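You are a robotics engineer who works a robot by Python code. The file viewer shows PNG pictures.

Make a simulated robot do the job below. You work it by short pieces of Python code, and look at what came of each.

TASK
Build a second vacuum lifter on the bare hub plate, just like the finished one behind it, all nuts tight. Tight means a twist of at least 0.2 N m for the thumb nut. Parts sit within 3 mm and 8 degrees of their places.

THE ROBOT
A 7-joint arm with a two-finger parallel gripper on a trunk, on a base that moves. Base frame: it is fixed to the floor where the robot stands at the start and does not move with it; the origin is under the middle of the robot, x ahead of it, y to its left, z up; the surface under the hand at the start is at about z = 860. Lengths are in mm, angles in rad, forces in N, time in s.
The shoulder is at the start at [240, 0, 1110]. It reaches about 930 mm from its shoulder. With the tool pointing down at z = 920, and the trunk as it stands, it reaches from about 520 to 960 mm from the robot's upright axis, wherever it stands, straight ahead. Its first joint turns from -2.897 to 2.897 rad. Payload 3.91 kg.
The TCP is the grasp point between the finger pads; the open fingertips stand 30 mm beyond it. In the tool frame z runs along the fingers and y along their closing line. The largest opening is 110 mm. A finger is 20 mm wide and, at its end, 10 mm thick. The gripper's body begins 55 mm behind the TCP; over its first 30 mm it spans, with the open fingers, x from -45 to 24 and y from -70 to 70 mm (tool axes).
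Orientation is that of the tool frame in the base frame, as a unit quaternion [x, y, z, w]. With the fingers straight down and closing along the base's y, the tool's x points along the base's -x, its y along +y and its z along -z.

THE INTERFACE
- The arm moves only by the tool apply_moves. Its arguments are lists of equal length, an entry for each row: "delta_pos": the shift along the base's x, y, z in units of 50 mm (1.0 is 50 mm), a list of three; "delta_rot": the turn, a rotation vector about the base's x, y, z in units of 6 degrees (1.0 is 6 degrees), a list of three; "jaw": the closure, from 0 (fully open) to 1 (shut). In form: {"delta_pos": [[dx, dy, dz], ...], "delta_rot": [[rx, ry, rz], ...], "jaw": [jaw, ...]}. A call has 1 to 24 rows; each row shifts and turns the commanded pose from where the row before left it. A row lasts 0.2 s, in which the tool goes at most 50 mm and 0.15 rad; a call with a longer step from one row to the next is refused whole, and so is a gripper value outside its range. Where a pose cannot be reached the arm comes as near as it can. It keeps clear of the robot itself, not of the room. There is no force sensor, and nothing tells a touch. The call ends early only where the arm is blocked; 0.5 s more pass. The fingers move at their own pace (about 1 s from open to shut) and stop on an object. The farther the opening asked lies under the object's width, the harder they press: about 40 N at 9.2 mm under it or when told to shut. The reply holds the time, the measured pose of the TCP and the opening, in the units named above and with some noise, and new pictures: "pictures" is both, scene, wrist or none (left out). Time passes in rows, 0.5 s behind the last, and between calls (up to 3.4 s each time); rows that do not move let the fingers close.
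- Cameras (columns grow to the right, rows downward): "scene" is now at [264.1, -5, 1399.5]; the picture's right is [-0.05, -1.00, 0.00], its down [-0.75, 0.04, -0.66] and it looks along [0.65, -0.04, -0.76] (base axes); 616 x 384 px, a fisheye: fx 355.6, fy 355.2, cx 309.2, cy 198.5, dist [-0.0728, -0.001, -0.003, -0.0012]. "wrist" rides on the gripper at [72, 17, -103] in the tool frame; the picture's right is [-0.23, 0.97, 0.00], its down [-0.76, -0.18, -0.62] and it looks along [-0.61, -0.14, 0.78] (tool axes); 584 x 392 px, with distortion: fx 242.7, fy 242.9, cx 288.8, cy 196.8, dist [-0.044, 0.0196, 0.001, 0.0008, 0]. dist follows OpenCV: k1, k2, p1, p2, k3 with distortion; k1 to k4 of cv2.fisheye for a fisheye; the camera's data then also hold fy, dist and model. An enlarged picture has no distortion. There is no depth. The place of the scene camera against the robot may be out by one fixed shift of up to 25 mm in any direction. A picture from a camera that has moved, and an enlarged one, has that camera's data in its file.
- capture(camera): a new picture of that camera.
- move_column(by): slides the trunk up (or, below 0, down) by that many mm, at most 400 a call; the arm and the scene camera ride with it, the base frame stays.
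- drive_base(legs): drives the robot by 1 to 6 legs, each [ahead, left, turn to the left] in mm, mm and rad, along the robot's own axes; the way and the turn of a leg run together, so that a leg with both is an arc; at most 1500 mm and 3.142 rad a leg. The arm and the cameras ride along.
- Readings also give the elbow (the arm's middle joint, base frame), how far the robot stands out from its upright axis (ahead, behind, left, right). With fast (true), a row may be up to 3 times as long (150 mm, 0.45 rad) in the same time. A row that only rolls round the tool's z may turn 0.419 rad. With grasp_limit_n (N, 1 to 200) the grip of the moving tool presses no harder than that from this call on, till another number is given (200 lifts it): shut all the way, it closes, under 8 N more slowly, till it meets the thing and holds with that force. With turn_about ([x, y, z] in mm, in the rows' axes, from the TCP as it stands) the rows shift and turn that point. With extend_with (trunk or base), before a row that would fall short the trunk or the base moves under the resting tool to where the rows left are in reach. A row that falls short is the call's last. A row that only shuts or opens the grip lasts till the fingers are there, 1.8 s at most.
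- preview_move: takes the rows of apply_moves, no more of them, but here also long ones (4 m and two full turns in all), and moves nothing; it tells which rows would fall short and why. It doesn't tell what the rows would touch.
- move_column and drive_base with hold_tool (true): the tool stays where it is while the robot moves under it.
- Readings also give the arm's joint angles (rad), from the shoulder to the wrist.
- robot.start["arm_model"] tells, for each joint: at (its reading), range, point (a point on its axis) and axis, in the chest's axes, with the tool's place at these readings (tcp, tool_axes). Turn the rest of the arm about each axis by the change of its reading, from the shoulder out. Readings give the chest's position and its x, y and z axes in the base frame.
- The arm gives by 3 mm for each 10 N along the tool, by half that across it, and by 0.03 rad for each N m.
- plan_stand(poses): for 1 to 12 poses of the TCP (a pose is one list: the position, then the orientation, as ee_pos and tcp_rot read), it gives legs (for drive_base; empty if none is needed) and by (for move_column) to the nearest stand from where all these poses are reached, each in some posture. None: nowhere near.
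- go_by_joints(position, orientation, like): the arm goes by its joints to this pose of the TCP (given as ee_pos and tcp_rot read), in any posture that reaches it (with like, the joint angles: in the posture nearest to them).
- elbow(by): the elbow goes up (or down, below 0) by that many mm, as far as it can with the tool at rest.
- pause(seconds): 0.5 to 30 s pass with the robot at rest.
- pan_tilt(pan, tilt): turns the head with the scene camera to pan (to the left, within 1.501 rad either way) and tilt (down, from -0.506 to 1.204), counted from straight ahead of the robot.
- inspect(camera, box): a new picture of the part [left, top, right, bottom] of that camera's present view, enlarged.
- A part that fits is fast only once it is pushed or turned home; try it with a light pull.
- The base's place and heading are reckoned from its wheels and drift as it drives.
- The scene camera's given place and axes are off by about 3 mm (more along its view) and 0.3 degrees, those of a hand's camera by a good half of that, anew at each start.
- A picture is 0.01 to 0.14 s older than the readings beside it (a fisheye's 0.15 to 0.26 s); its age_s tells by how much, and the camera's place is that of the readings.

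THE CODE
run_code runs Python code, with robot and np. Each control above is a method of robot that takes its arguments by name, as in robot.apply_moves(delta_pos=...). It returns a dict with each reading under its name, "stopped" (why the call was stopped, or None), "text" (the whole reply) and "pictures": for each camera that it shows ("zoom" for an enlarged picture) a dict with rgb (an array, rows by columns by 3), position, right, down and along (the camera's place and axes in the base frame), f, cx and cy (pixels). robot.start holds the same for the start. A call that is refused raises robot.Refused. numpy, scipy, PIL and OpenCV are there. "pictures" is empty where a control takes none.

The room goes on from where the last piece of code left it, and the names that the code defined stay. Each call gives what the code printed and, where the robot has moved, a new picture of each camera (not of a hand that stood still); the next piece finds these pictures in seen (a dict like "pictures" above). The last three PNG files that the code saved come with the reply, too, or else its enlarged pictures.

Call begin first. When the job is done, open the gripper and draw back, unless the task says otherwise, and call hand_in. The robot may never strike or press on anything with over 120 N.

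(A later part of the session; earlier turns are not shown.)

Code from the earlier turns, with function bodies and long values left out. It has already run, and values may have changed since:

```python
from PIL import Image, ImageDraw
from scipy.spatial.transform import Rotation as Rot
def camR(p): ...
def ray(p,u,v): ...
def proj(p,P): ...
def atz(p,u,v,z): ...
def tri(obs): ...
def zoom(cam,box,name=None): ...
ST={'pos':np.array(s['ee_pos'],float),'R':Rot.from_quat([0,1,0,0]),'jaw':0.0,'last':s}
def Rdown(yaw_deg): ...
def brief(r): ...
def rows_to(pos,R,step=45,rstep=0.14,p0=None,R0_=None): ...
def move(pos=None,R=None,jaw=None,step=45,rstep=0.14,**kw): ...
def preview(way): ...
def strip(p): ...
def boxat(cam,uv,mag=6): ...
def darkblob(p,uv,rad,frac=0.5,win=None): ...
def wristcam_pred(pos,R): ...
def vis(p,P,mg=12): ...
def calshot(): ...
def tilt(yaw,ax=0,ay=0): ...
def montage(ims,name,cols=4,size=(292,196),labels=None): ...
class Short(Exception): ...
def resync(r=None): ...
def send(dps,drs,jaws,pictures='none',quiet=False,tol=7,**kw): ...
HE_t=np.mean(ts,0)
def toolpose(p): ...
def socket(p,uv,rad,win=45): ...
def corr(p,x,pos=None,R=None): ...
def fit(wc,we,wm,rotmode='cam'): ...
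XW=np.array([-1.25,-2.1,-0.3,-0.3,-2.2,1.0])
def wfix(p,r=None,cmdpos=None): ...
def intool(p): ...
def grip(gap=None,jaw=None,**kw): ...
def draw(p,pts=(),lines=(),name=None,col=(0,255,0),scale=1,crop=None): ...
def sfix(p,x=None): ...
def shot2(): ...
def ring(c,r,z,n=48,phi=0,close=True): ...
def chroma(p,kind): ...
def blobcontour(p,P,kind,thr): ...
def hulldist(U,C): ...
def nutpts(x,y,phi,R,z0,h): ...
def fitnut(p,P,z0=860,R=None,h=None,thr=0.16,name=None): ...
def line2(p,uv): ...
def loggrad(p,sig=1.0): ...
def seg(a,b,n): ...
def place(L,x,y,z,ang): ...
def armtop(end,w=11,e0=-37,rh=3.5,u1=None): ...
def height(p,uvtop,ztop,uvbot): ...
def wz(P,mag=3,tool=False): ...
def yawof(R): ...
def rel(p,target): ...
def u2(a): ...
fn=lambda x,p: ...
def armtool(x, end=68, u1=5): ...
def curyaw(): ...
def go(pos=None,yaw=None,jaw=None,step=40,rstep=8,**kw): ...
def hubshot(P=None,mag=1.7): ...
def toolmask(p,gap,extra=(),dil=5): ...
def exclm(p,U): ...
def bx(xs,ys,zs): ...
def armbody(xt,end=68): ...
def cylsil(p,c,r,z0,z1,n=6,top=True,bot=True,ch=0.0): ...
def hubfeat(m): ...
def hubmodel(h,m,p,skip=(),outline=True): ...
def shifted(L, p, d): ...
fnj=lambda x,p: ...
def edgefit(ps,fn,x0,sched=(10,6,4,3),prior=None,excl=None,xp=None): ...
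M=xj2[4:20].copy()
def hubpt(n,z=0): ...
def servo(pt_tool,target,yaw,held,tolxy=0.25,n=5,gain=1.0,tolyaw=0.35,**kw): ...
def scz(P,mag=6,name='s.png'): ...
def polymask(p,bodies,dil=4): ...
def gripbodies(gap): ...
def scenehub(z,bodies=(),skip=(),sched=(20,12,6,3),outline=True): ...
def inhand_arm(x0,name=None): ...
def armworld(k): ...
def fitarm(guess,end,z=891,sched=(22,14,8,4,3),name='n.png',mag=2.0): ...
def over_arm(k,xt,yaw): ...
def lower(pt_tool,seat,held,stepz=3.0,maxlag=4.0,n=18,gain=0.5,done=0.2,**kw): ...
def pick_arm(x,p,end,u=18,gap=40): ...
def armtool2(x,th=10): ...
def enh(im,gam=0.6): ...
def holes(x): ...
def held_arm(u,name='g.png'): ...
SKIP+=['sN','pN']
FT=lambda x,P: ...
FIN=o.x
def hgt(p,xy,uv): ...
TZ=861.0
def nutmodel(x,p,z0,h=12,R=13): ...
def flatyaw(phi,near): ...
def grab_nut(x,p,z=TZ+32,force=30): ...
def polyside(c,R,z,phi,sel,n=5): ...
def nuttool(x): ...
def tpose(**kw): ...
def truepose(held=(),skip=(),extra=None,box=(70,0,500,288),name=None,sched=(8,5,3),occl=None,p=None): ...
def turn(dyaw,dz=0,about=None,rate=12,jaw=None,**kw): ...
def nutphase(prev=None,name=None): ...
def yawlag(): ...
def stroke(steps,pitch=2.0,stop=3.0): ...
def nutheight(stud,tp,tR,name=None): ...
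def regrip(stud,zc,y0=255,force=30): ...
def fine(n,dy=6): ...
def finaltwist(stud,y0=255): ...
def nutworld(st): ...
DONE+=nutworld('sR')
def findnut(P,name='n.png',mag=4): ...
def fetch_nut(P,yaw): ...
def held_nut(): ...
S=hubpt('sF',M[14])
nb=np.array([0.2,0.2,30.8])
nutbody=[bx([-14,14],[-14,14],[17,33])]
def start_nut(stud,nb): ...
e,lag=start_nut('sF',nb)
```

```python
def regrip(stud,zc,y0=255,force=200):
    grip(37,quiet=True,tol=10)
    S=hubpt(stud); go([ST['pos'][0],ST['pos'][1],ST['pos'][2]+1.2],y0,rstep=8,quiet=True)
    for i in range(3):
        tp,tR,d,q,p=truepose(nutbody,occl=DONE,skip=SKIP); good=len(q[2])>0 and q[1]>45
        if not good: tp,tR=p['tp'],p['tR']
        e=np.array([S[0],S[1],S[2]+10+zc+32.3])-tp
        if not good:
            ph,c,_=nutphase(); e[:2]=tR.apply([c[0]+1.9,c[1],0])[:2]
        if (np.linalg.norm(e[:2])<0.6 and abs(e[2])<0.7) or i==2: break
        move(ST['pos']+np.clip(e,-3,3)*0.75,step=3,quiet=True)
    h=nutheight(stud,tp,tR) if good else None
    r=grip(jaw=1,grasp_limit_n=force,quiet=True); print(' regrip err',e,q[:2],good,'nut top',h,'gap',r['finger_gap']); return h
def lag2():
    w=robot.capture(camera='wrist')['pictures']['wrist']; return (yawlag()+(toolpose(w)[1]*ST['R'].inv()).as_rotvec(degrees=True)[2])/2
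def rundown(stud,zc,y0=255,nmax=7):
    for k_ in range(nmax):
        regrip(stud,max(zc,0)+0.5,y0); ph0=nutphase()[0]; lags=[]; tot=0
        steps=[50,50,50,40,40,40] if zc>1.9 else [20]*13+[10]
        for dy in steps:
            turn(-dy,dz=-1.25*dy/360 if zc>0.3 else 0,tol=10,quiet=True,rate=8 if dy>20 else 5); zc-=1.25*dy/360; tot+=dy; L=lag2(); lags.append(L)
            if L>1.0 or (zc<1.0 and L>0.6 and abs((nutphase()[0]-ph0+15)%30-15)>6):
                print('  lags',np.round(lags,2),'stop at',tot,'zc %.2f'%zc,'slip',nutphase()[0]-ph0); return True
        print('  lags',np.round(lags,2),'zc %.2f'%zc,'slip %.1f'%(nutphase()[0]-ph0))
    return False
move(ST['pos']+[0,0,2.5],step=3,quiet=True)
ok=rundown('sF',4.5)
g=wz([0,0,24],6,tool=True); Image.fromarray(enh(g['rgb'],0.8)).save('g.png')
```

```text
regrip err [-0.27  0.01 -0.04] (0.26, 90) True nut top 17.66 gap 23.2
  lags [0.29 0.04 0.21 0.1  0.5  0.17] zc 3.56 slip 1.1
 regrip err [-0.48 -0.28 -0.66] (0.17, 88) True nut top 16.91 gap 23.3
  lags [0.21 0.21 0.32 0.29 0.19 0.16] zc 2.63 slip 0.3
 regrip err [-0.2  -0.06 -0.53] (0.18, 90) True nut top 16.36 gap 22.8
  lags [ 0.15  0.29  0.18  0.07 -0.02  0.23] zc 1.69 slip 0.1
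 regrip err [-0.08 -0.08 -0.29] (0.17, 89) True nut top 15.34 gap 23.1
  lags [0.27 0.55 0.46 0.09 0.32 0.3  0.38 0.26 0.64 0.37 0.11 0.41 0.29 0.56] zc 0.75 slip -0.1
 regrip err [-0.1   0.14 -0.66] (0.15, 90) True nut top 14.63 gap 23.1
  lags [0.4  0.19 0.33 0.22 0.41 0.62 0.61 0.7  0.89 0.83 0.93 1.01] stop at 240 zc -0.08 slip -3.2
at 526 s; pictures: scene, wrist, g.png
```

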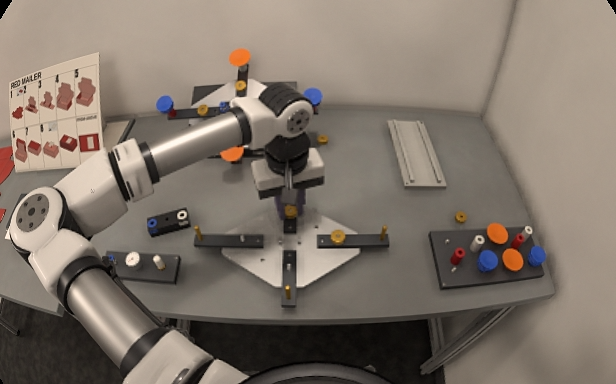

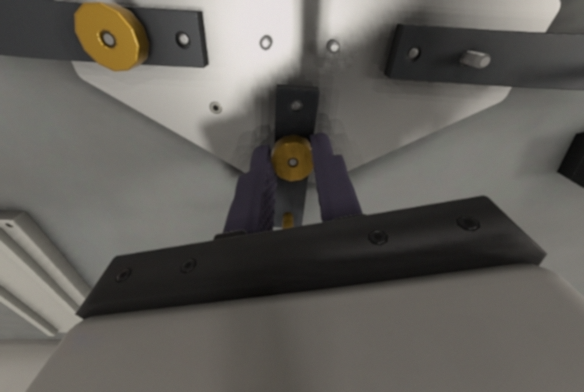

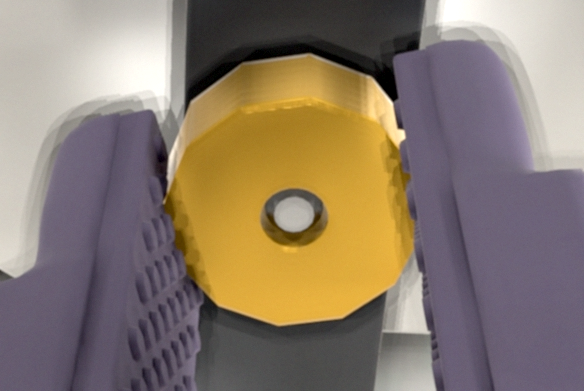

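```python
fine(3,8)
grip(37); print('lag after opening',lag2())
move(ST['pos']+[0,0,25],step=10,quiet=True); move(ST['pos']+[0,0,50],step=25)
DONE+=nutworld('sF')
def fetch_nut(P,yaw):
    go([P[0],P[1],985],yaw,jaw=1-44/110)
    x,p=findnut(P,None); go(rel(p,[x[0],x[1],915]),step=20)
    x,p=findnut(x)
    go(rel(p,[x[0],x[1],TZ+33]),jaw=1-38/110,step=8)
    r=grip(jaw=1,grasp_limit_n=30); assert 22<r['finger_gap']<27
    zg=wfix(robot.capture(camera='wrist')['pictures']['wrist'])['tp'][2]
    move(ST['pos']+[0,0,12],step=6,quiet=True); move(ST['pos']+[0,0,75],step=25); return zg
def held_nut(zg):
    ph,c,q=nutphase(name='g.png'); cam=HE_t+XW[:3]; zt=zg-874.2
    a=cam+(np.array([c[0],c[1],22])-cam)*(zt-cam[2])/(22-cam[2]); print('held nut',ph,c,q,a); return np.array([a[0],a[1],zt+13.0])
go([700,-200,1000],60)
zg=fetch_nut([691.2,-337],90)
go([640,-150,990],150); nb=held_nut(zg)
S=hubpt('sN',M[14])
preview([([S[0],S[1],920],Rdown(150)),([S[0],S[1],920],Rdown(255)),([S[0],S[1],920],Rdown(120)),([S[0],S[1],920],Rdown(30)),([S[0],S[1],920],Rdown(-15))])
```

```text
yaw 7 phase 3.6 nut turned 6.8 lag 0.91 0.87 gap 23.3 [-1. -0.]
  yaw -1 phase -1.4 nut turned 3.0 lag 1.11 1.04 gap 24.0 [-0.4 -0. ]
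  yaw -9 phase -8.7 nut turned 0.7 lag 0.85 0.81 gap 24.8 [-0.3 -0. ]
t529.4 pos [689.5  10.1 917.1] err [ 0.57 -1.56 -1.42] roterr [0.01 0.11 0.28] gap 36.6 q [-1.11  1.66  1.6   2.07  1.5   1.51  2.34] elb [452.5, 281.2, 1145.2] 
lag after opening 0.23829909743173777
t531.1 pos [689.3  11.  992.2] err [ 0.37 -0.66 -1.32] roterr [0.01 0.11 0.17] gap 36.6 q [-1.12  1.75  1.45  2.04  1.36  1.6   2.36] elb [447.6, 279.8, 1183.9] 
t533.4 pos [ 696.8 -201.4  998.4] err [-3.2 -1.4 -1.6] roterr [-0.1  -0.06  0.36] gap 36.6 q [-0.58  1.91  1.57  1.88  1.25  1.46  0.81] elb [563.9, 132.3, 1228.5] 
t534.6 pos [ 690.2 -337.3  983.4] err [-1.  -0.3 -1.6] roterr [-0.32 -0.16  0.57] gap 43.6 q [-0.21  1.92  1.7   1.67  1.23  1.41  0.14] elb [603.1, 10.8, 1231.8] 
nut [ 690.03 -338.23   10.37   13.1     9.4 ] 1.0 tp [ 690.33 -337.31  983.73]
t536.4 pos [ 690.2 -339.2  914.3] err [-0.71 -1.28 -1.97] roterr [-0.16 -0.    0.24] gap 43.6 q [-0.18  1.83  1.79  1.69  1.33  1.32  0.12] elb [611.4, 2.2, 1196.3] 
nut [ 688.59 -338.48   10.42   13.1     9.4 ] 1.67 tp [ 690.91 -338.31  914.9 ]
t537.6 pos [ 687.  -338.4  893.2] err [-1.59 -0.31 -2.17] roterr [-0.16  0.    0.24] gap 37.5 q [-0.18  1.81  1.82  1.69  1.36  1.29  0.11] elb [613.5, 5.4, 1187.6] 
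t539.0 pos [ 688.3 -338.7  893.3] err [-0.29 -0.61 -2.07] roterr [-0.16  0.    0.24] gap 24.6 q [-0.18  1.81  1.82  1.69  1.36  1.29  0.11] elb [613.5, 5.4, 1187.6] 
t541.1 pos [ 688.2 -339.2  981. ] err [-0.39 -1.11 -1.37] roterr [-0.16  0.    0.24] gap 24.6 q [-0.2   1.92  1.7   1.67  1.23  1.41  0.15] elb [602.9, 9.3, 1227.7] 
t543.3 pos [ 638.7 -150.5  988. ] err [-1.3 -0.5 -2. ] roterr [-0.06 -0.22  0.2 ] gap 24.6 q [-0.79  1.89  1.51  2.15  1.28  1.44 -0.84] elb [527.0, 195.8, 1227.0] 
held nut 9.1 [2.4 0.4] (0.25, 7) [ 3.54  0.64 19.92]
every row is in reach
at 543 s; pictures: scene, wrist, n.png, g.png
```

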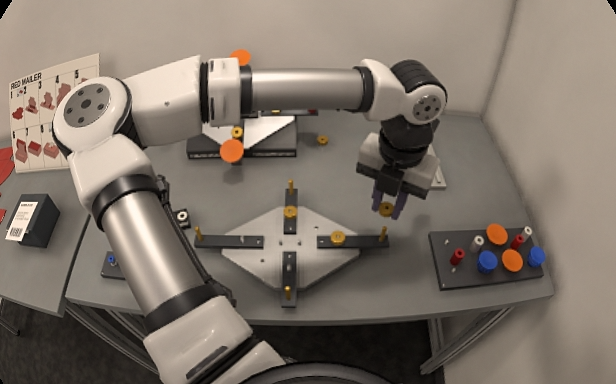

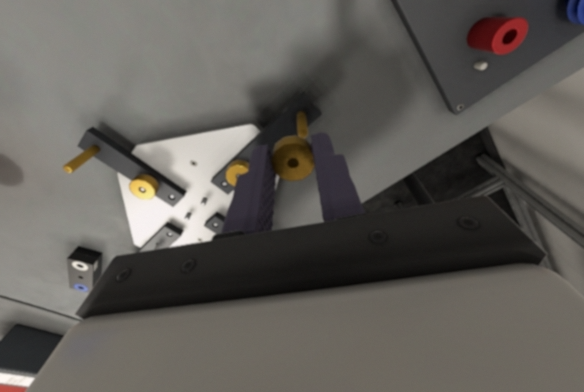

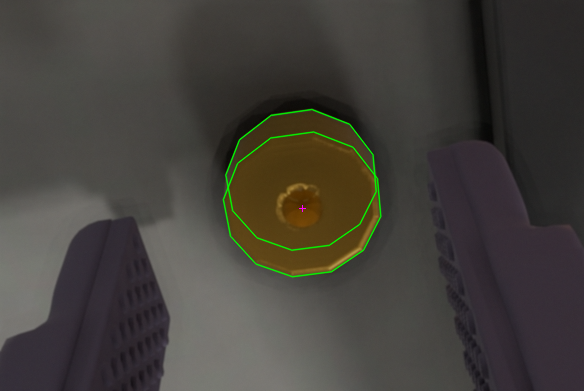

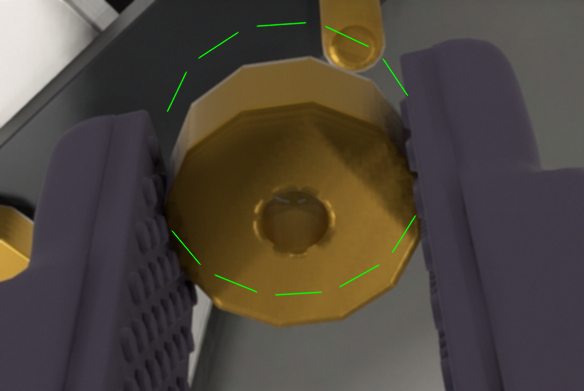

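```python
def nutphase(prev=None,name=None):
    g=wz([0,0,24],6,tool=True); out=[]
    C=blobcontour(g,[0,0,22],'brass',0.16); c=atz(g,*((C.max(0)+C.min(0))/2),26.5)
    fn=lambda x,p:nuttool([x[0],x[1],22,x[2],x[3],x[4],3.44,0])[:10]
    for c0 in (c[0],-1.5,-0.3,-2.7):
        for ph in (-12,-6,0,6,12):
            xx,q=edgefit(g,fn,[c0,0.1,ph,13.26,9.2],sched=(8,4,3),prior=[2,1,10,0.1,0.3]); out.append(((0.2+(q[0] or 9))/max(q[1],1)**2,xx,q))
        _,xx,q=min(out,key=lambda t:t[0])
        if q[1]>=44 and q[0]<0.45: break
    if name: draw(g,[],fn(xx,g),name)
    return round((xx[2]+15)%30-15,1),np.round(xx[:2],1),q[:2]
ST['pos']=ST['pos']+np.array([-0.5,-0.5,-1.2])
go([S[0],S[1],975],255); nb=held_nut(zg-0.4)
go([S[0],S[1],S[2]+32.5+6],step=12)
e,lag=start_nut('sN',nb)
if e[2]<8:
    turn(-135,dz=-0.45,about=nb,rate=8,tol=10); print(nutphase())
    turn(-135,dz=-0.45,about=nb,rate=8,tol=10); print(nutphase(name='g.png'))
    tp,tR,q=tpose(); print(tp+tR.apply(nb)-hubpt('sN',10),q)
```

```text
t546.5 pos [572.   10.4 974.7] err [-0.74  0.41 -0.3 ] roterr [-0.07  0.09  0.46] gap 24.6 q [-1.37  1.91  1.47  2.42  1.26  1.38 -2.35] elb [363.4, 300.9, 1236.9] 
held nut 5.0 [-1.6 -0.1] (0.24, 49) [-0.16  0.19 19.52]
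t547.8 pos [572.1  10.  933.7] err [-0.64  0.01  0.01] roterr [ 0.05 -0.25  0.3 ] gap 24.6 q [-1.34  1.88  1.6   2.44  1.39  1.32 -2.39] elb [376.1, 302.2, 1219.8] 
 e [ 0.14  0.61 -3.9 ] yaw 0.00 tilt [ 0.43 -0.17] d [-0.4  -0.5  -0.09 -3.36 -2.74  1.01] (0.14, 103, array([ 0.1,  0.1, -0.4, -0.1]))
 e [ 0.23  0.65 -1.54] yaw 0.00 tilt [ 0.49 -0.19] d [-0.69 -0.3   0.05 -4.02 -3.31  0.61] (0.17, 101, array([ 0. , -0. , -0.1,  0. ]))
 e [ 0.23 -0.22 -0.32] yaw 0.00 tilt [ 0.45 -0.25] d [-0.53 -0.39  0.01 -3.57 -2.51  0.86] (0.14, 102, array([-0. ,  0.1, -0.2, -0.1]))
[-0.26  0.22 12.94] lag 0.6 (0.16, 101)
[ 0.62  0.11 11.16] lag 0.3 (0.15, 101)
[0.64 0.15 9.79] lag 0.4 (0.14, 101)
[0.61 0.28 7.98] lag 0.1 (0.16, 100)
[0.53 0.34 6.27] lag -0.1 (0.13, 100)
[0.14 0.31 4.73] lag -0.1 (0.13, 99)
[0.14 0.3  4.68] lag 1.3 (0.17, 99)
[0.15 0.27 4.69] lag 2.8 (0.18, 99)
t556.5 pos [572.4  10.1 919.8] err [-0.9  -0.21  1.82] roterr [-0.2   0.11  0.51] gap 23.5 q [-1.33  1.75  1.6   2.44  1.47  1.42 -0.06] elb [376.9, 314.0, 1172.7] 
(np.float64(-6.4), array([-1.9,  0. ]), (0.29, 49))
t560.2 pos [570.8  10.7 920.7] err [-2.05  0.49  3.17] roterr [-0.08  0.24  0.18] gap 23.5 q [-1.33  1.66  1.57  2.44  1.51  1.5   2.29] elb [379.9, 316.8, 1147.5] 
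(np.float64(-7.1), array([-2.2, -0.1]), (0.25, 47))
[0.77 0.22 2.14] (0.17, 67, array([0.3, 0.1]))
at 560 s; pictures: scene, wrist, g.png
```

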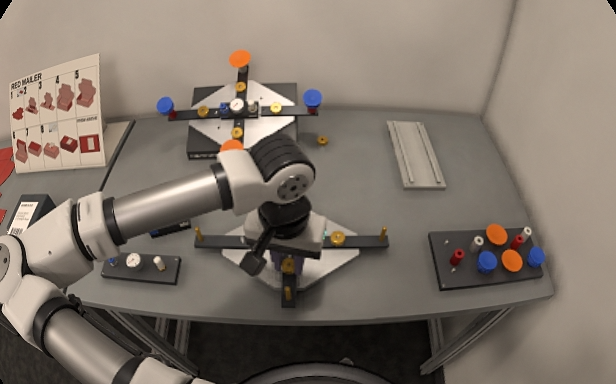

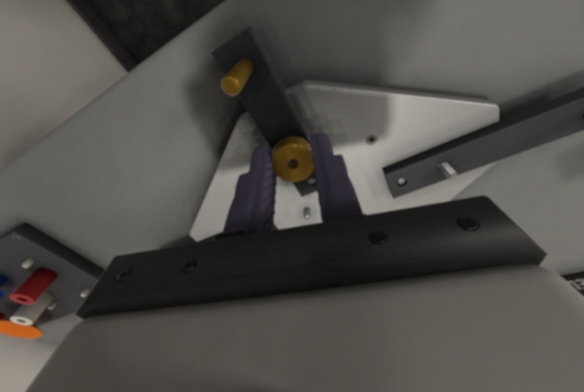

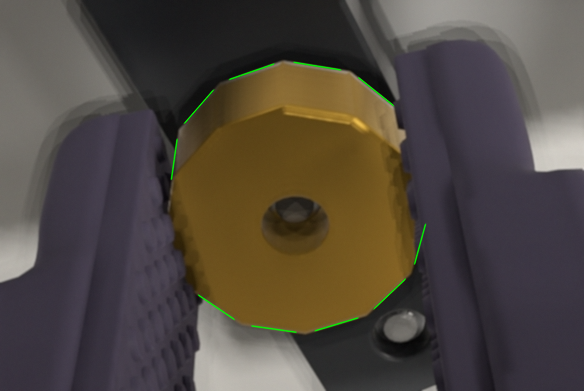

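```python
move(ST['pos']+[0,0,3],step=3,quiet=True)
ok=rundown('sN',4.5)
g=wz([0,0,24],6,tool=True); Image.fromarray(enh(g['rgb'],0.8)).save('g.png'); print(curyaw())
```

```text
regrip err [-0.04 -0.4   0.55] (0.16, 101) True nut top 16.9 gap 23.0
  lags [0.19 0.22 0.23 0.12 0.02 0.14] zc 3.56 slip -0.5
 regrip err [-0.24 -0.41 -0.39] (0.16, 101) True nut top 16.31 gap 23.0
  lags [0.25 0.31 0.37 0.39 0.22 0.26] zc 2.63 slip 0.0
 regrip err [-0.32 -0.34  0.33] (0.15, 100) True nut top 15.45 gap 23.2
  lags [0.2  0.36 0.15 0.46 0.06 0.48] zc 1.69 slip -0.2
 regrip err [-0.07  0.51 -0.32] (0.16, 99) True nut top 14.67 gap 23.2
  lags [0.5  0.32 0.3  0.33 0.59 0.11 0.12 0.16 0.48 0.15 0.15 0.07 0.05 0.39] zc 0.75 slip 0.3
 regrip err [-0.06 -0.04 -0.47] (0.19, 100) True nut top 13.94 gap 22.8
  lags [0.47 0.28 0.24 0.48 0.29 0.4  0.57 0.7  0.59 0.69 0.9  0.86 1.12] stop at 260 zc -0.15 slip -2.7
-4.999999999999929
at 667 s; pictures: scene, wrist, g.png
```

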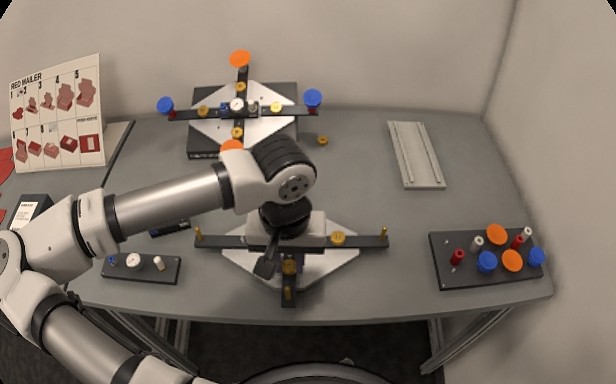

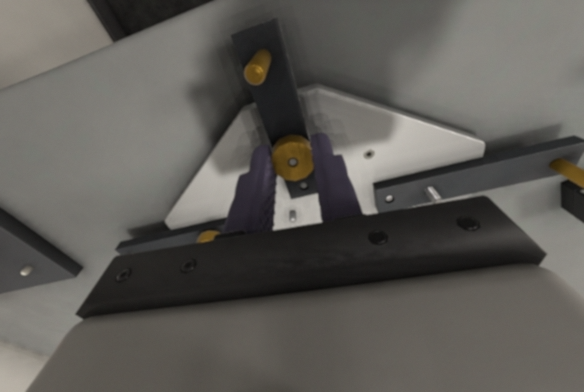

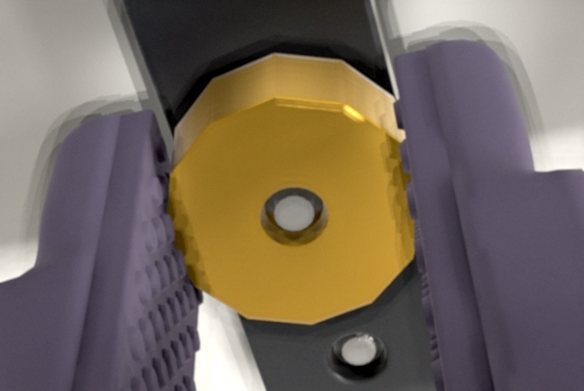

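```python
fine(2,7)
grip(37); print('lag after opening',lag2())
move(ST['pos']+[0,0,25],step=10,quiet=True); move(ST['pos']+[0,0,55],step=25)
DONE+=nutworld('sN')
go([720,-150,1010],60); go([922,-160,985],90,jaw=1-46/110)
x,p=findnut([924,-57],mag=5); NUT4=x
pf=wz([915,-50,930],1.3)
Lf=[FT(FIN,ring((0,-167),19,70)),FT(FIN,np.array([[12,-179,10],[-12,-179,10],[-12,-179,0],[12,-179,0],[12,-179,10]]))]
draw(pf,[],Lf,'s.png')
Rt=Rot.from_euler('x',40,degrees=True)*Rdown(90)
tip=np.array([x[0],x[1]+1,871.5]); G=tip-Rt.apply([0,0,30]); print(G)
preview([(G-Rt.apply([0,0,110]),Rt),(G,Rt),(G+[-40,-60,8],Rt)])
```

```text
yaw -12 phase -11.2 nut turned 6.2 lag 1.56 1.63 gap 23.2 [-1.1  0. ]
  yaw -19 phase -10.8 nut turned 7.4 lag 1.28 1.37 gap 23.3 [-1.1 -0. ]
t669.3 pos [573.5   9.2 917.5] err [ 0.26 -0.09 -0.78] roterr [0.15 0.21 0.36] gap 37.5 q [-1.33  1.68  1.58  2.44  1.51  1.49  2.36] elb [386.3, 315.3, 1152.9] 
lag after opening 0.33559168356945857
t671.4 pos [573.3  11.6 998.1] err [ 0.06  2.31 -0.18] roterr [0.15 0.21 0.36] gap 37.5 q [-1.34  1.76  1.35  2.4   1.28  1.58  2.39] elb [375.7, 310.1, 1191.5] 
t673.8 pos [ 719.8 -148.2 1010.5] err [-0.2  1.8  0.5] roterr [0.1  0.06 0.51] gap 37.5 q [-0.69  1.89  1.56  1.87  1.26  1.49  0.92] elb [544.3, 166.4, 1232.0] 
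t675.4 pos [ 922.5 -158.4  983.4] err [ 0.5  1.6 -1.6] roterr [-0.32  0.16  0.4 ] gap 46.6 q [-0.25  1.77  1.73  0.9   1.31  1.57  0.92] elb [613.9, 29.1, 1177.0] 
nut [923.73 -57.76  21.17  13.1    9.4 ] 1.22 tp [ 922.28 -159.15  984.09]
[923.73 -76.05 894.48]
every row is in reach
at 675 s; pictures: scene, wrist, n.png, s.png
```

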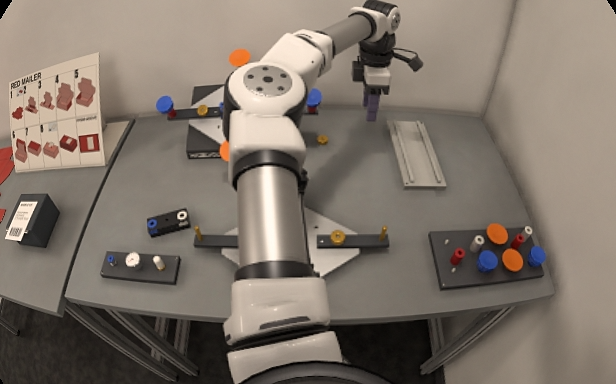

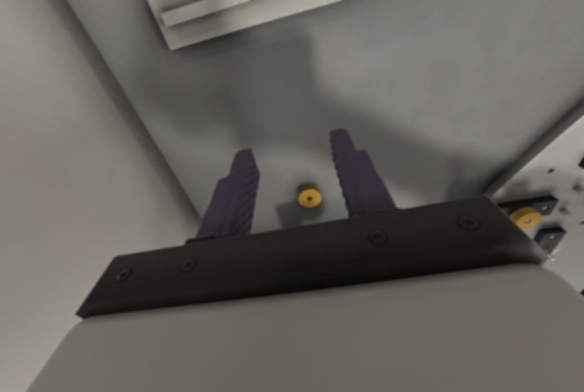

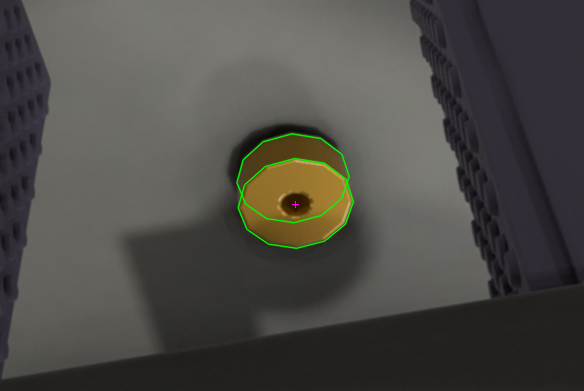

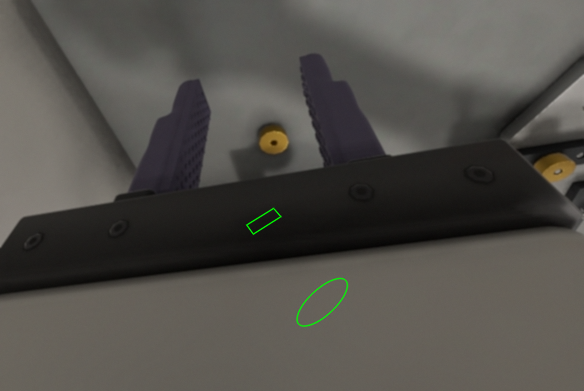

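```python
tip=np.array([NUT4[0],NUT4[1]+6.4,870.3]); G=tip-Rt.apply([0,0,30])
move(G-Rt.apply([0,0,110]),Rt,step=15,rstep=0.08,jaw=1-42/110)
pf=wz([915,-50,900],1.2); draw(pf,[],Lf,'g.png')
move(G-Rt.apply([0,0,35]),Rt,step=12)
x,p=findnut(NUT4,mag=4)
z=scz([915,-70,950],mag=4,name=None); w=wfix(robot.capture(camera='wrist')['pictures']['wrist'])
draw(z,[],Lf+[w['tp']+w['tR'].apply(np.array([[-45,-20,-55],[-45,20,-55],[-45,20,-130],[-45,-20,-130],[-45,-20,-55]]))],'s.png')
```

```text
t677.6 pos [ 923.7 -140.5  975.8] err [-0.03  0.85 -1.75] roterr [ 0.1  -0.21  0.35] gap 42.4 q [0.1  1.75 2.09 0.6  1.62 1.85 0.99] elb [611.2, -88.5, 1159.7] 
t679.5 pos [923.2 -90.8 919.2] err [-0.53  2.34 -0.89] roterr [ 0.1  -0.27  0.51] gap 42.4 q [-0.04  1.72  2.1   0.78  1.63  1.76  0.91] elb [618.0, -36.9, 1147.3] 
nut [923.17 -59.88  14.71  13.1    9.4 ] 2.9 tp [923.58 -91.52 919.35]
at 679 s; pictures: scene, wrist, g.png, n.png, s.png
```

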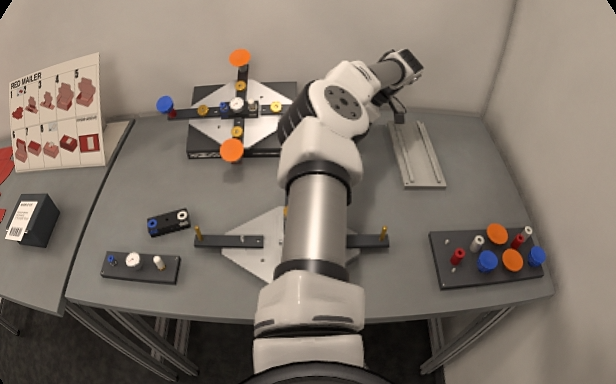

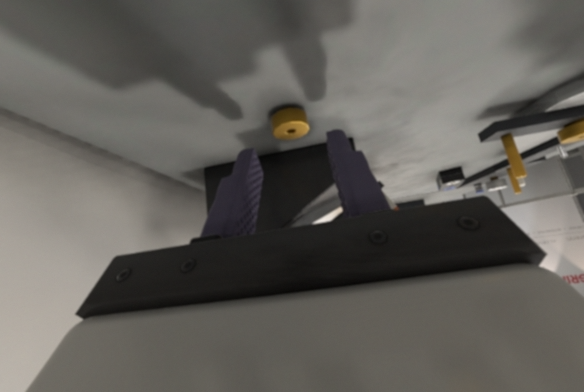

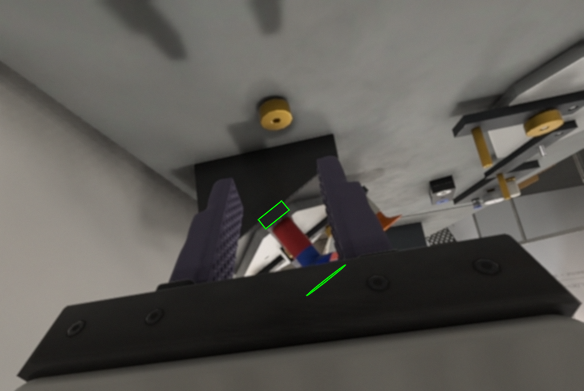

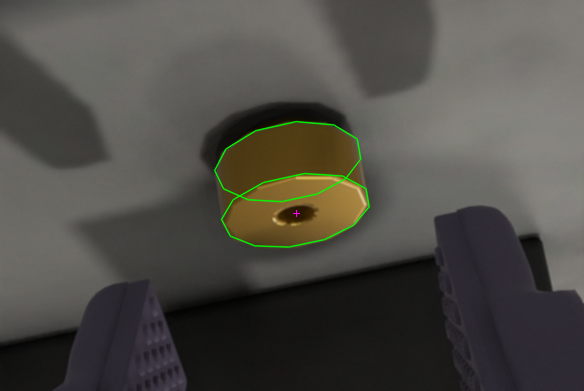

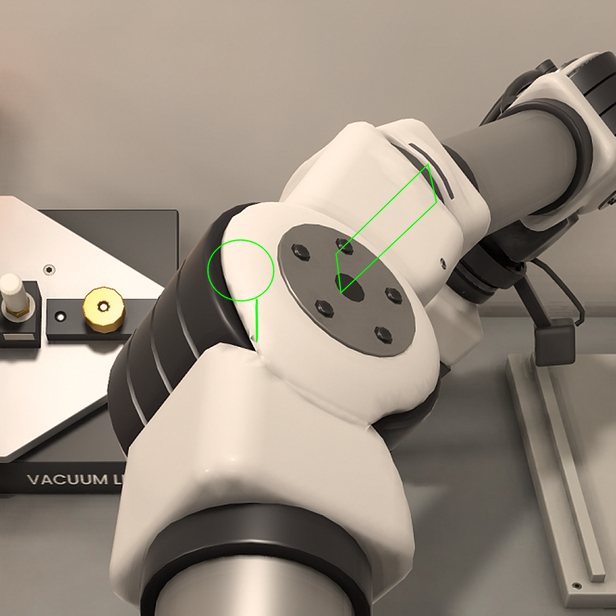

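```python
move(rel(p,G+[-0.3,-0.5,0.6]),Rt,step=7)
r=grip(jaw=1,grasp_limit_n=25); assert 22<r['finger_gap']<27
Gc=ST['pos'].copy()
move(Gc+[0,-8,8],step=4); move(Gc+[-25,-60,20],step=12)
g=wz([0,0,24],4,tool=True); Image.fromarray(g['rgb']).save('g.png')
move(Gc+[-100,-60,20],step=20)
move(Gc+[-100,-60,0.2],step=5)
grip(42)
move(ST['pos']-Rt.apply([0,0,50]),step=12)
move(ST['pos']+[0,0,50],Rdown(90),step=15,rstep=0.1); ST['yaw']=90
```

```text
t680.8 pos [923.5 -70.9 894.3] err [-0.09  1.87 -0.33] roterr [ 0.1  -0.21  0.35] gap 42.4 q [-0.08  1.69  2.11  0.81  1.65  1.71  0.9 ] elb [624.6, -28.1, 1139.4] 
t682.0 pos [923.5 -71.1 894.2] err [-0.09  1.67 -0.43] roterr [ 0.1  -0.21  0.35] gap 24.8 q [-0.08  1.69  2.11  0.81  1.65  1.71  0.9 ] elb [624.6, -28.1, 1139.4] 
t683.1 pos [924.1 -79.7 900.3] err [ 0.51  1.07 -2.33] roterr [ 0.1  -0.21  0.35] gap 24.8 q [-0.06  1.7   2.11  0.79  1.64  1.73  0.9 ] elb [618.8, -31.6, 1141.1] 
t684.6 pos [ 897.9 -133.1  914.4] err [-0.69 -0.33 -0.23] roterr [ 0.1  -0.21  0.35] gap 24.8 q [-0.02  1.73  2.08  0.87  1.61  1.79  0.8 ] elb [620.6, -44.7, 1154.7] 
t685.8 pos [ 823.2 -132.7  914.3] err [-0.39  0.07 -0.33] roterr [-0.05 -0.33  0.66] gap 24.8 q [-0.18  1.82  2.03  1.32  1.55  1.81  0.53] elb [613.4, 8.6, 1187.3] 
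t687.0 pos [ 823.8 -131.4  894.2] err [ 0.21  1.37 -0.63] roterr [ 0.02 -0.19  0.53] gap 24.8 q [-0.17  1.79  2.05  1.3   1.57  1.79  0.52] elb [617.1, 5.3, 1175.1] 
t687.8 pos [ 823.9 -131.   894.2] err [ 0.31  1.77 -0.63] roterr [ 0.02 -0.19  0.53] gap 42.1 q [-0.17  1.79  2.05  1.3   1.57  1.79  0.52] elb [617.2, 6.6, 1174.7] 
t689.2 pos [ 823.4 -162.7  932.3] err [-0.19  2.21 -0.83] roterr [ 0.02 -0.19  0.53] gap 42.1 q [-0.11  1.83  2.01  1.25  1.52  1.85  0.53] elb [616.8, -16.5, 1189.2] 
t691.2 pos [ 824.6 -164.4  983.4] err [1.01 0.51 0.27] roterr [-0.41 -0.08  0.49] gap 42.1 q [-0.49  1.81  1.65  1.46  1.32  1.52  0.61] elb [589.7, 111.0, 1197.2]
at 691 s; pictures: scene, wrist, g.png
```

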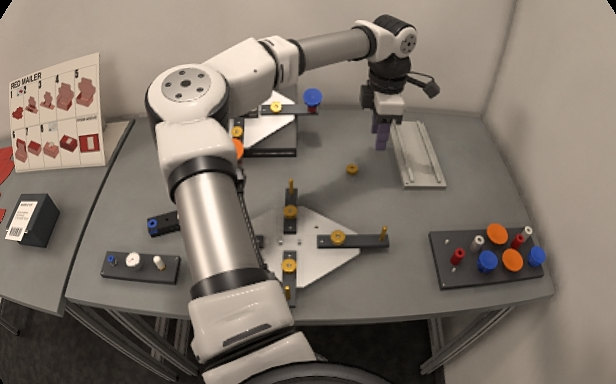

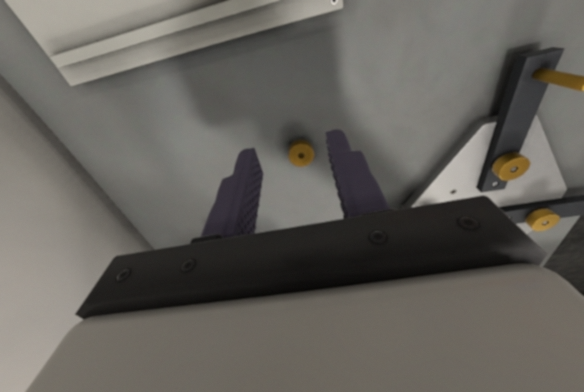

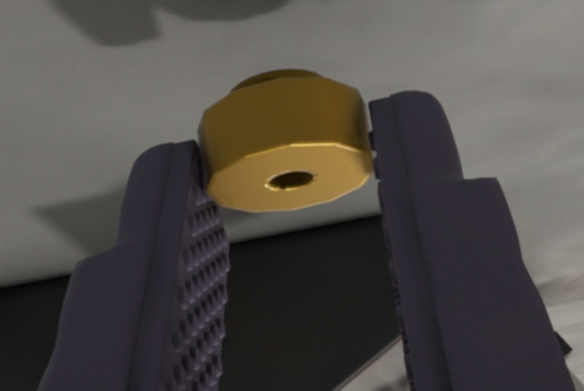

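```python
zg=fetch_nut([823.7,-119.5],90)
S=hubpt('sL',M[14])
go([700,30,990],130); go([S[0],S[1],975],165); nb=held_nut(zg)
go([S[0],S[1],S[2]+32.5+6],step=12)
e,lag=start_nut('sL',nb)
if e[2]<8:
    turn(-90,dz=-0.3,about=nb,rate=8,tol=10); print(nutphase())
    turn(-90,dz=-0.3,about=nb,rate=8,tol=10); print(nutphase(name='g.png'))
    tp,tR,q=tpose(); print(tp+tR.apply(nb)-hubpt('sL',10),q)
```

```text
t692.2 pos [ 825.8 -119.8  985.1] err [ 2.1 -0.3  0.1] roterr [-0.32 -0.16  0.57] gap 43.8 q [-0.59  1.81  1.64  1.5   1.32  1.52  0.67] elb [572.5, 142.2, 1198.3] 
nut [ 823.86 -118.88   21.74   13.1     9.4 ] 0.81 tp [ 824.71 -119.57  984.65]
t693.5 pos [ 822.5 -117.2  915.5] err [-0.34  1.61  0.15] roterr [-0.32 -0.16  0.57] gap 43.8 q [-0.59  1.73  1.72  1.53  1.4   1.42  0.65] elb [577.1, 143.5, 1163.2] 
nut [ 823.98 -119.19   21.73   13.1     9.4 ] 1.17 tp [ 822.96 -117.81  915.08]
t694.4 pos [ 822.6 -118.6  894.3] err [-1.26  1.58  0.04] roterr [-0.24 -0.08  0.57] gap 38.0 q [-0.58  1.7   1.75  1.52  1.43  1.4   0.64] elb [579.9, 142.9, 1154.3] 
t695.9 pos [ 824.  -119.8  896.4] err [0.14 0.38 2.14] roterr [-0.24 -0.08  0.57] gap 25.0 q [-0.58  1.7   1.74  1.52  1.43  1.4   0.64] elb [580.5, 143.2, 1157.6] 
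t697.8 pos [ 824.3 -119.5  981.2] err [ 0.44  0.68 -0.06] roterr [-0.24 -0.08  0.49] gap 25.0 q [-0.59  1.81  1.64  1.5   1.32  1.51  0.67] elb [571.3, 141.0, 1196.1] 
t699.3 pos [700.5  30.2 990.1] err [0.5 0.2 0.1] roterr [-0.1   0.05  0.56] gap 25.0 q [-1.15  1.89  1.55  1.99  1.27  1.46  0.03] elb [435.5, 271.5, 1225.8] 
t700.7 pos [631.9  95.9 973.7] err [ 1.6   0.62 -1.3 ] roterr [-0.16 -0.33  0.52] gap 25.0 q [-1.44  1.87  1.53  2.18  1.3   1.43 -0.48] elb [340.6, 310.5, 1217.7] 
held nut -5.8 [-0.7 -0.2] (0.44, 50) [-0.25 -0.11 21.22]
t701.8 pos [630.4  97.5 931.6] err [ 0.1   2.22 -2.09] roterr [-0.13 -0.1   0.3 ] gap 25.0 q [-1.42  1.82  1.62  2.2   1.4   1.38 -0.5 ] elb [349.0, 312.4, 1198.9] 
 e [ 0.23 -1.71 -0.91] yaw 0.00 tilt [-0.04 -0.14] d [-0.57  0.26 -0.12  0.24  3.08  2.15] (0.21, 75, array([0.1, 0.3]))
 e [ 0.24 -0.89 -0.87] yaw 0.00 tilt [-0.02 -0.12] d [-0.67  0.67 -0.19  0.07  3.32  1.77] (0.24, 75, array([-0.3,  0.2]))
 e [-0.48 -0.59 -0.71] yaw 0.00 tilt [-0.01 -0.13] d [-0.35  0.97 -0.27  0.38  3.19  2.24] (0.21, 75, array([-0.2,  0.4]))
 e [ 0.04  0.32 -0.27] yaw 0.00 tilt [-0.03 -0.16] d [ 0.44  0.47 -0.51  0.07  3.15  2.18] (0.24, 75, array([-0.1,  0.4]))
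[ 0.61 -0.22 12.21] lag -0.1 (0.26, 75)
[ 0.34 -0.34 10.94] lag 0.1 (0.22, 74)
[ 0.3  -0.23  8.63] lag -0.7 (0.24, 73)
[ 0.3  -0.22  7.97] lag 0.2 (0.25, 74)
[ 0.25 -0.27  6.8 ] lag 0.5 (0.18, 73)
[0.07 0.09 4.78] lag -0.0 (0.24, 73)
[0.07 0.12 4.74] lag 1.4 (0.22, 73)
[0.05 0.17 4.76] lag 2.9 (0.22, 74)
t710.1 pos [628.7  95.4 922.6] err [-0.89  1.76  2.7 ] roterr [-0.09 -0.07  0.46] gap 24.6 q [-1.42  1.73  1.61  2.21  1.47  1.44  1.04] elb [349.9, 323.8, 1169.2] 
(np.float64(-9.0), array([-1. ,  0.1]), (0.27, 50))
t712.8 pos [629.4  96.1 920.8] err [-0.14  2.08  1.2 ] roterr [0.16 0.33 0.52] gap 23.2 q [-1.41  1.68  1.59  2.2   1.49  1.5   2.61] elb [351.0, 325.7, 1154.8] 
(np.float64(7.2), array([-1.5,  0.1]), (0.22, 48))
[ 0.14 -0.65  2.59] (0.25, 90, array([-0.1, -0.2]))
at 713 s; pictures: scene, wrist, n.png, g.png
```

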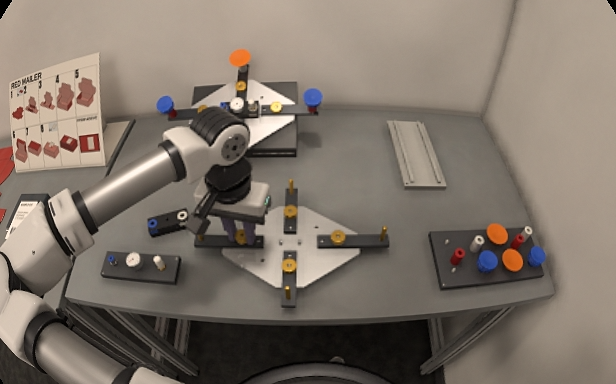

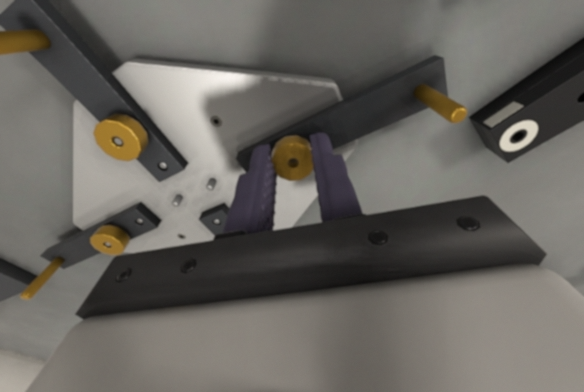

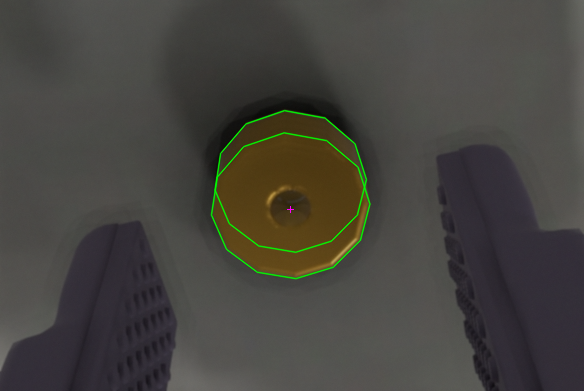

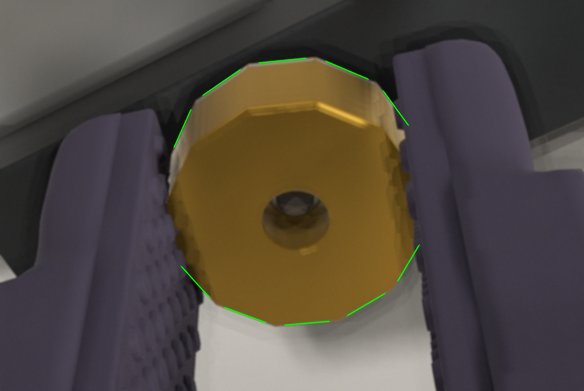

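```python
move(ST['pos']+[0,0,2],step=3,quiet=True)
ok=rundown('sL',4.8)
g=wz([0,0,24],6,tool=True); Image.fromarray(enh(g['rgb'],0.8)).save('g.png'); print(curyaw())
```

```text
regrip err [-0.59  0.51  0.06] (0.26, 50) True nut top 18.36 gap 23.1
  lags [0.16 0.29 0.39 0.37 0.23 0.31] zc 3.86 slip 0.1
 regrip err [ 0.38 -0.38  0.07] (0.27, 48) True nut top 17.46 gap 23.3
  lags [0.18 0.08 0.17 0.24 0.13 0.23] zc 2.93 slip 0.3
 regrip err [ 0.07  0.37 -0.28] (0.33, 49) True nut top 16.71 gap 23.4
  lags [0.31 0.29 0.4  0.08 0.41 0.03] zc 1.99 slip -0.2
 regrip err [0.1  0.29 0.  ] (0.45, 48) True nut top 16.1 gap 23.1
  lags [0.44 0.18 0.25 0.28 0.54 0.37] zc 1.05 slip 0.2
 regrip err [-0.09 -0.04 -0.48] (0.31, 48) True nut top 15.63 gap 23.2
  lags [0.43 0.45 0.45 0.45 0.38 0.22 0.29 0.45 0.45 0.4  0.32 0.53 0.71 0.88] zc 0.11 slip -1.1
 regrip err [-0.25 -0.54 -0.47] (0.21, 47) True nut top 14.88 gap 23.2
  lags [0.91 0.86 1.27] stop at 60 zc -0.10 slip -0.7999999999999998
195.00000000000006
at 829 s; pictures: scene, wrist, g.png
```

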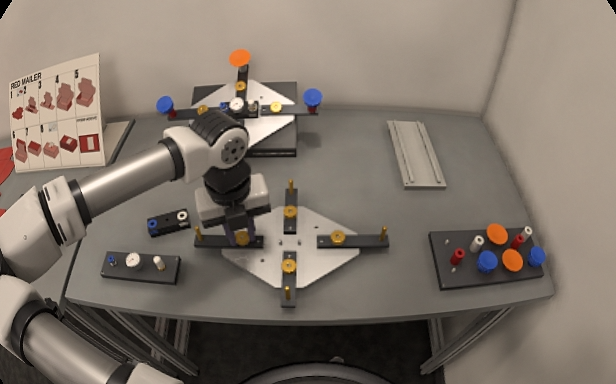

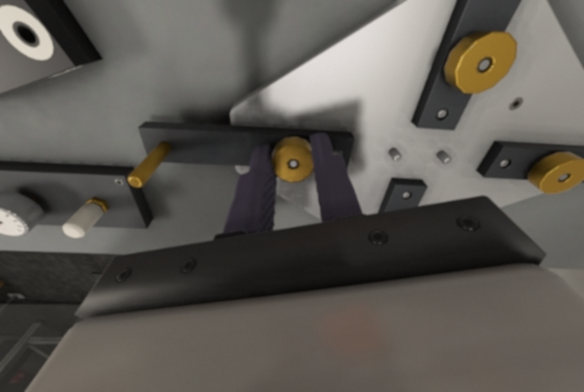

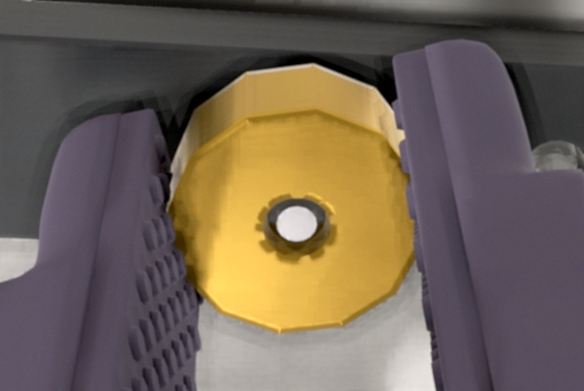

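```python
fine(2,7)
grip(37); print('lag after opening',lag2())
move(ST['pos']+[0,0,25],step=10,quiet=True); move(ST['pos']+[0,0,55],step=25)
DONE+=nutworld('sL')
go([672,250,985],110,jaw=1-60/110)
b1=wz([672,250,880],2.6)
go([665,240,985],20)
b2=wz([672,250,880],2.6)
zb=scz([630,280,880],mag=5,name=None)
Image.fromarray(enh(b1['rgb'],0.7)).save('a.png');Image.fromarray(enh(b2['rgb'],0.7)).save('b.png')
```

```text
yaw 188 phase 5.3 nut turned 6.6 lag 1.52 1.49 gap 23.2 [-2.  0.]
  yaw 181 phase 4.9 nut turned 6.6 lag 1.41 1.41 gap 23.3 [-1.9  0. ]
t831.6 pos [629.8  97.1 915.9] err [-0.38  1.71 -4.08] roterr [ 0.   -0.46  0.26] gap 37.5 q [-1.41  1.78  1.66  2.21  1.45  1.37 -0.8 ] elb [349.4, 320.2, 1188.6] 
lag after opening 0.2835000900450526
t833.7 pos [629.9  97.3 997.8] err [-0.28  1.91 -2.18] roterr [ 0.12 -0.46  0.15] gap 37.5 q [-1.44  1.87  1.46  2.18  1.27  1.49 -0.76] elb [341.4, 311.1, 1221.5] 
t836.0 pos [671.7 250.4 981.6] err [-0.3  0.4 -3.4] roterr [-0.38  0.26 -0.05] gap 60.6 q [-1.5   1.71  1.49  1.8   1.41  1.62  0.91] elb [321.6, 330.3, 1163.1] 
t838.8 pos [664.1 240.8 981.8] err [-0.9  0.8 -3.2] roterr [0.09 0.13 0.28] gap 60.6 q [-1.51  1.65  1.44  1.85  1.46  1.68  2.44] elb [316.5, 333.0, 1148.7]
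at 839 s; pictures: scene, wrist, a.png, b.png
```

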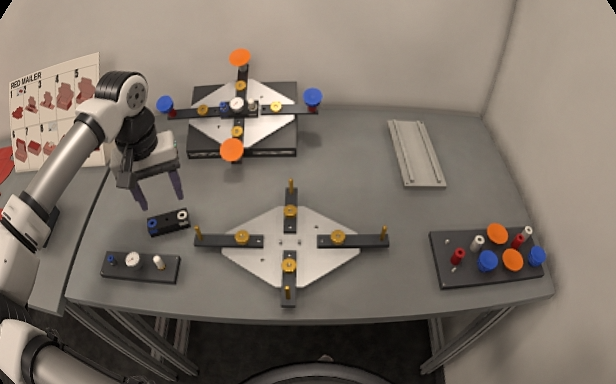

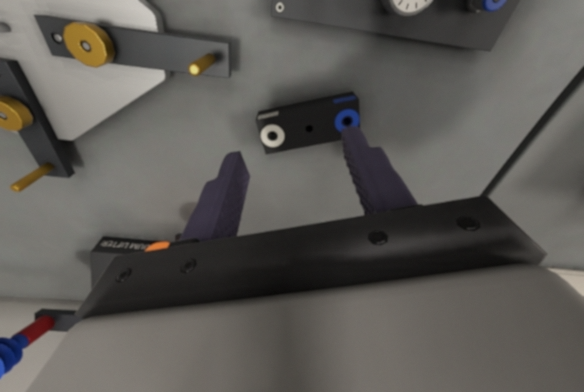

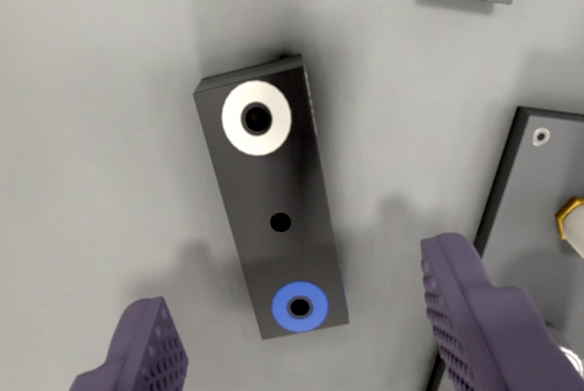

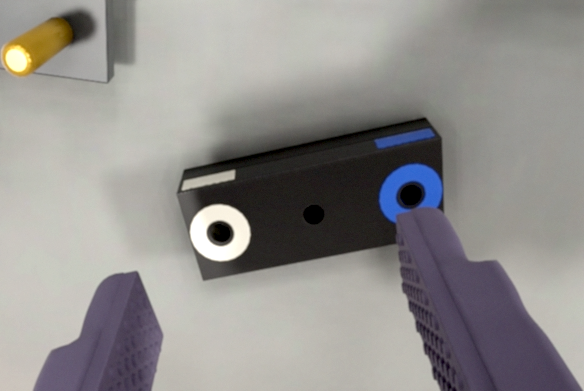

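```python
ST['pos']=ST['pos']+np.array([-0.4,0.7,-2.2])
for p_ in (b1,b2): p_['position']=p_['position']+0.35*np.array([-0.4,0.7,-2.2]); p_['tp']=p_['tp']+0.35*np.array([-0.4,0.7,-2.2])
pts={}
for n,ua,ub in [('white',(257,118),(220,232)),('mid',(280.5,222),(314,214)),('blue',(300,307),(411.5,194)),('c_wf',(194,94),(203,280)),('c_wn',(304,65),(178,193)),('c_bn',(349,323),(442,139))]:
    P,e=tri([(b1,*ua),(b2,*ub)]);pts[n]=P;print(n,P,e)
print(np.linalg.norm(pts['white']-pts['blue']),np.linalg.norm(pts['c_wf']-pts['c_wn']),np.linalg.norm(pts['c_bn']-pts['c_wn']))
zt=np.mean([P[2] for P in pts.values()]);print(zt,height(b2,(442,139),zt,(426,119)),height(b1,(194,94),zt,(202,79)))
print(atz(b1,222,118,zt)-atz(b1,291,118,zt),atz(b1,270,222,zt)-atz(b1,291,222,zt),atz(b1,246,118,zt)-atz(b1,268,118,zt),atz(b1,241,118,zt)-atz(b1,273,118,zt))
Image.fromarray(enh(zb['rgb'],0.7)).save('s.png')
```

```text
white [685.92 226.28 881.09] [0.25, 0.25]
mid [675.1  257.98 881.48] [0.35, 0.35]
blue [664.2  289.63 881.13] [0.39, 0.39]
c_wf [705.26 221.61 881.92] [0.18, 0.18]
c_wn [673.6  210.67 880.7 ] [0.59, 0.59]
c_bn [645.01 293.88 882.22] [0.62, 0.62]
66.97395004704545 33.51620270713232 87.99699764517513
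881.4254723917487 23.551969094861875 23.50837835743107
[21.11  2.49  0.  ] [7.11 0.84 0.  ] [6.73 0.79 0.  ] [9.79 1.16 0.  ]
at 839 s; pictures: s.png
```

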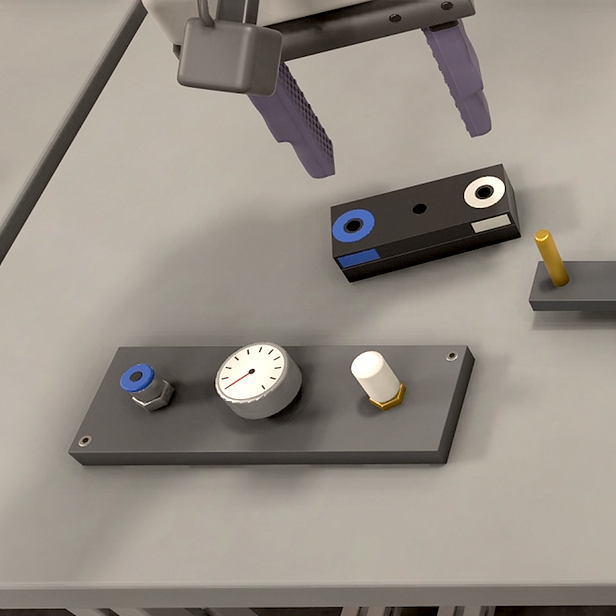

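```python
def rebias(k=0.5):
    r=ST['last']; w=robot.capture(camera='wrist')['pictures']['wrist']
    e=0.6*(np.array(r['ee_pos'])-ST['pos'])+0.4*(toolpose(w)[0]-ST['pos']); ST['pos']=ST['pos']+k*e
def blocktop(b,edges=True):
    # b: port offset, half length, half width, ring outer r, ring inner r, mid hole r ; x axis runs white -> blue
    L=[ring((s_*b[0],0),r,0,n) for s_ in (-1,1) for r,n in ((b[3],32),(b[4],20))]+[ring((0,0),b[5],0,20)]
    if edges: L+=[seg([-b[1]+2,s_*b[2],0],[b[1]-2,s_*b[2],0],20) for s_ in (-1,1)]+[seg([s_*b[1],-b[2]+2,0],[s_*b[1],b[2]-2,0],10) for s_ in (-1,1)]
    return L
BD=np.array([33,43.3,16.5,10.4,4.8,3.4]); BZ=884.8
c=atz(b1,280.5,222,BZ); ang=np.degrees(np.arctan2(*(pts['blue']-pts['white'])[[1,0]])); print(c,ang)
go([c[0],c[1],975],ang,jaw=1-52/110); rebias()
go([c[0],c[1],935],ang,step=15)
p=wz([c[0]+2,c[1]-6,BZ],1.8); p['mask']=toolmask(p,52)
fn=lambda x,p:place(blocktop(x[3:]),x[0],x[1],BZ,x[2])
xb,q=edgefit(p,fn,np.r_[c[:2],ang,BD],sched=(12,8,5,3),excl=exclm,prior=[9,9,9,1,1,1,.3,.3,.3]);print(xb,q,p['tp'])
draw(p,[],fn(xb,p),'n.png')
```

```text
[675.07 256.38 884.8 ] 108.92698126789315
t841.6 pos [674.  258.8 974.6] err [-1.07  2.42 -0.4 ] roterr [-0.03  0.16  0.61] gap 52.2 q [-1.5   1.7   1.5   1.79  1.43  1.62  0.93] elb [322.4, 328.5, 1157.9] 
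t842.7 pos [675.1 257.3 934.4] err [ 0.03  0.92 -0.6 ] roterr [-0.12  0.23  0.29] gap 52.2 q [-1.5   1.65  1.56  1.8   1.49  1.57  0.93] elb [321.7, 333.5, 1140.5] 
[675.45 256.7  109.08  32.61  43.12  16.78  10.32   4.73   3.26] (0.2, 186, 189) [675.35 257.38 934.79]
at 843 s; pictures: scene, wrist, n.png
```

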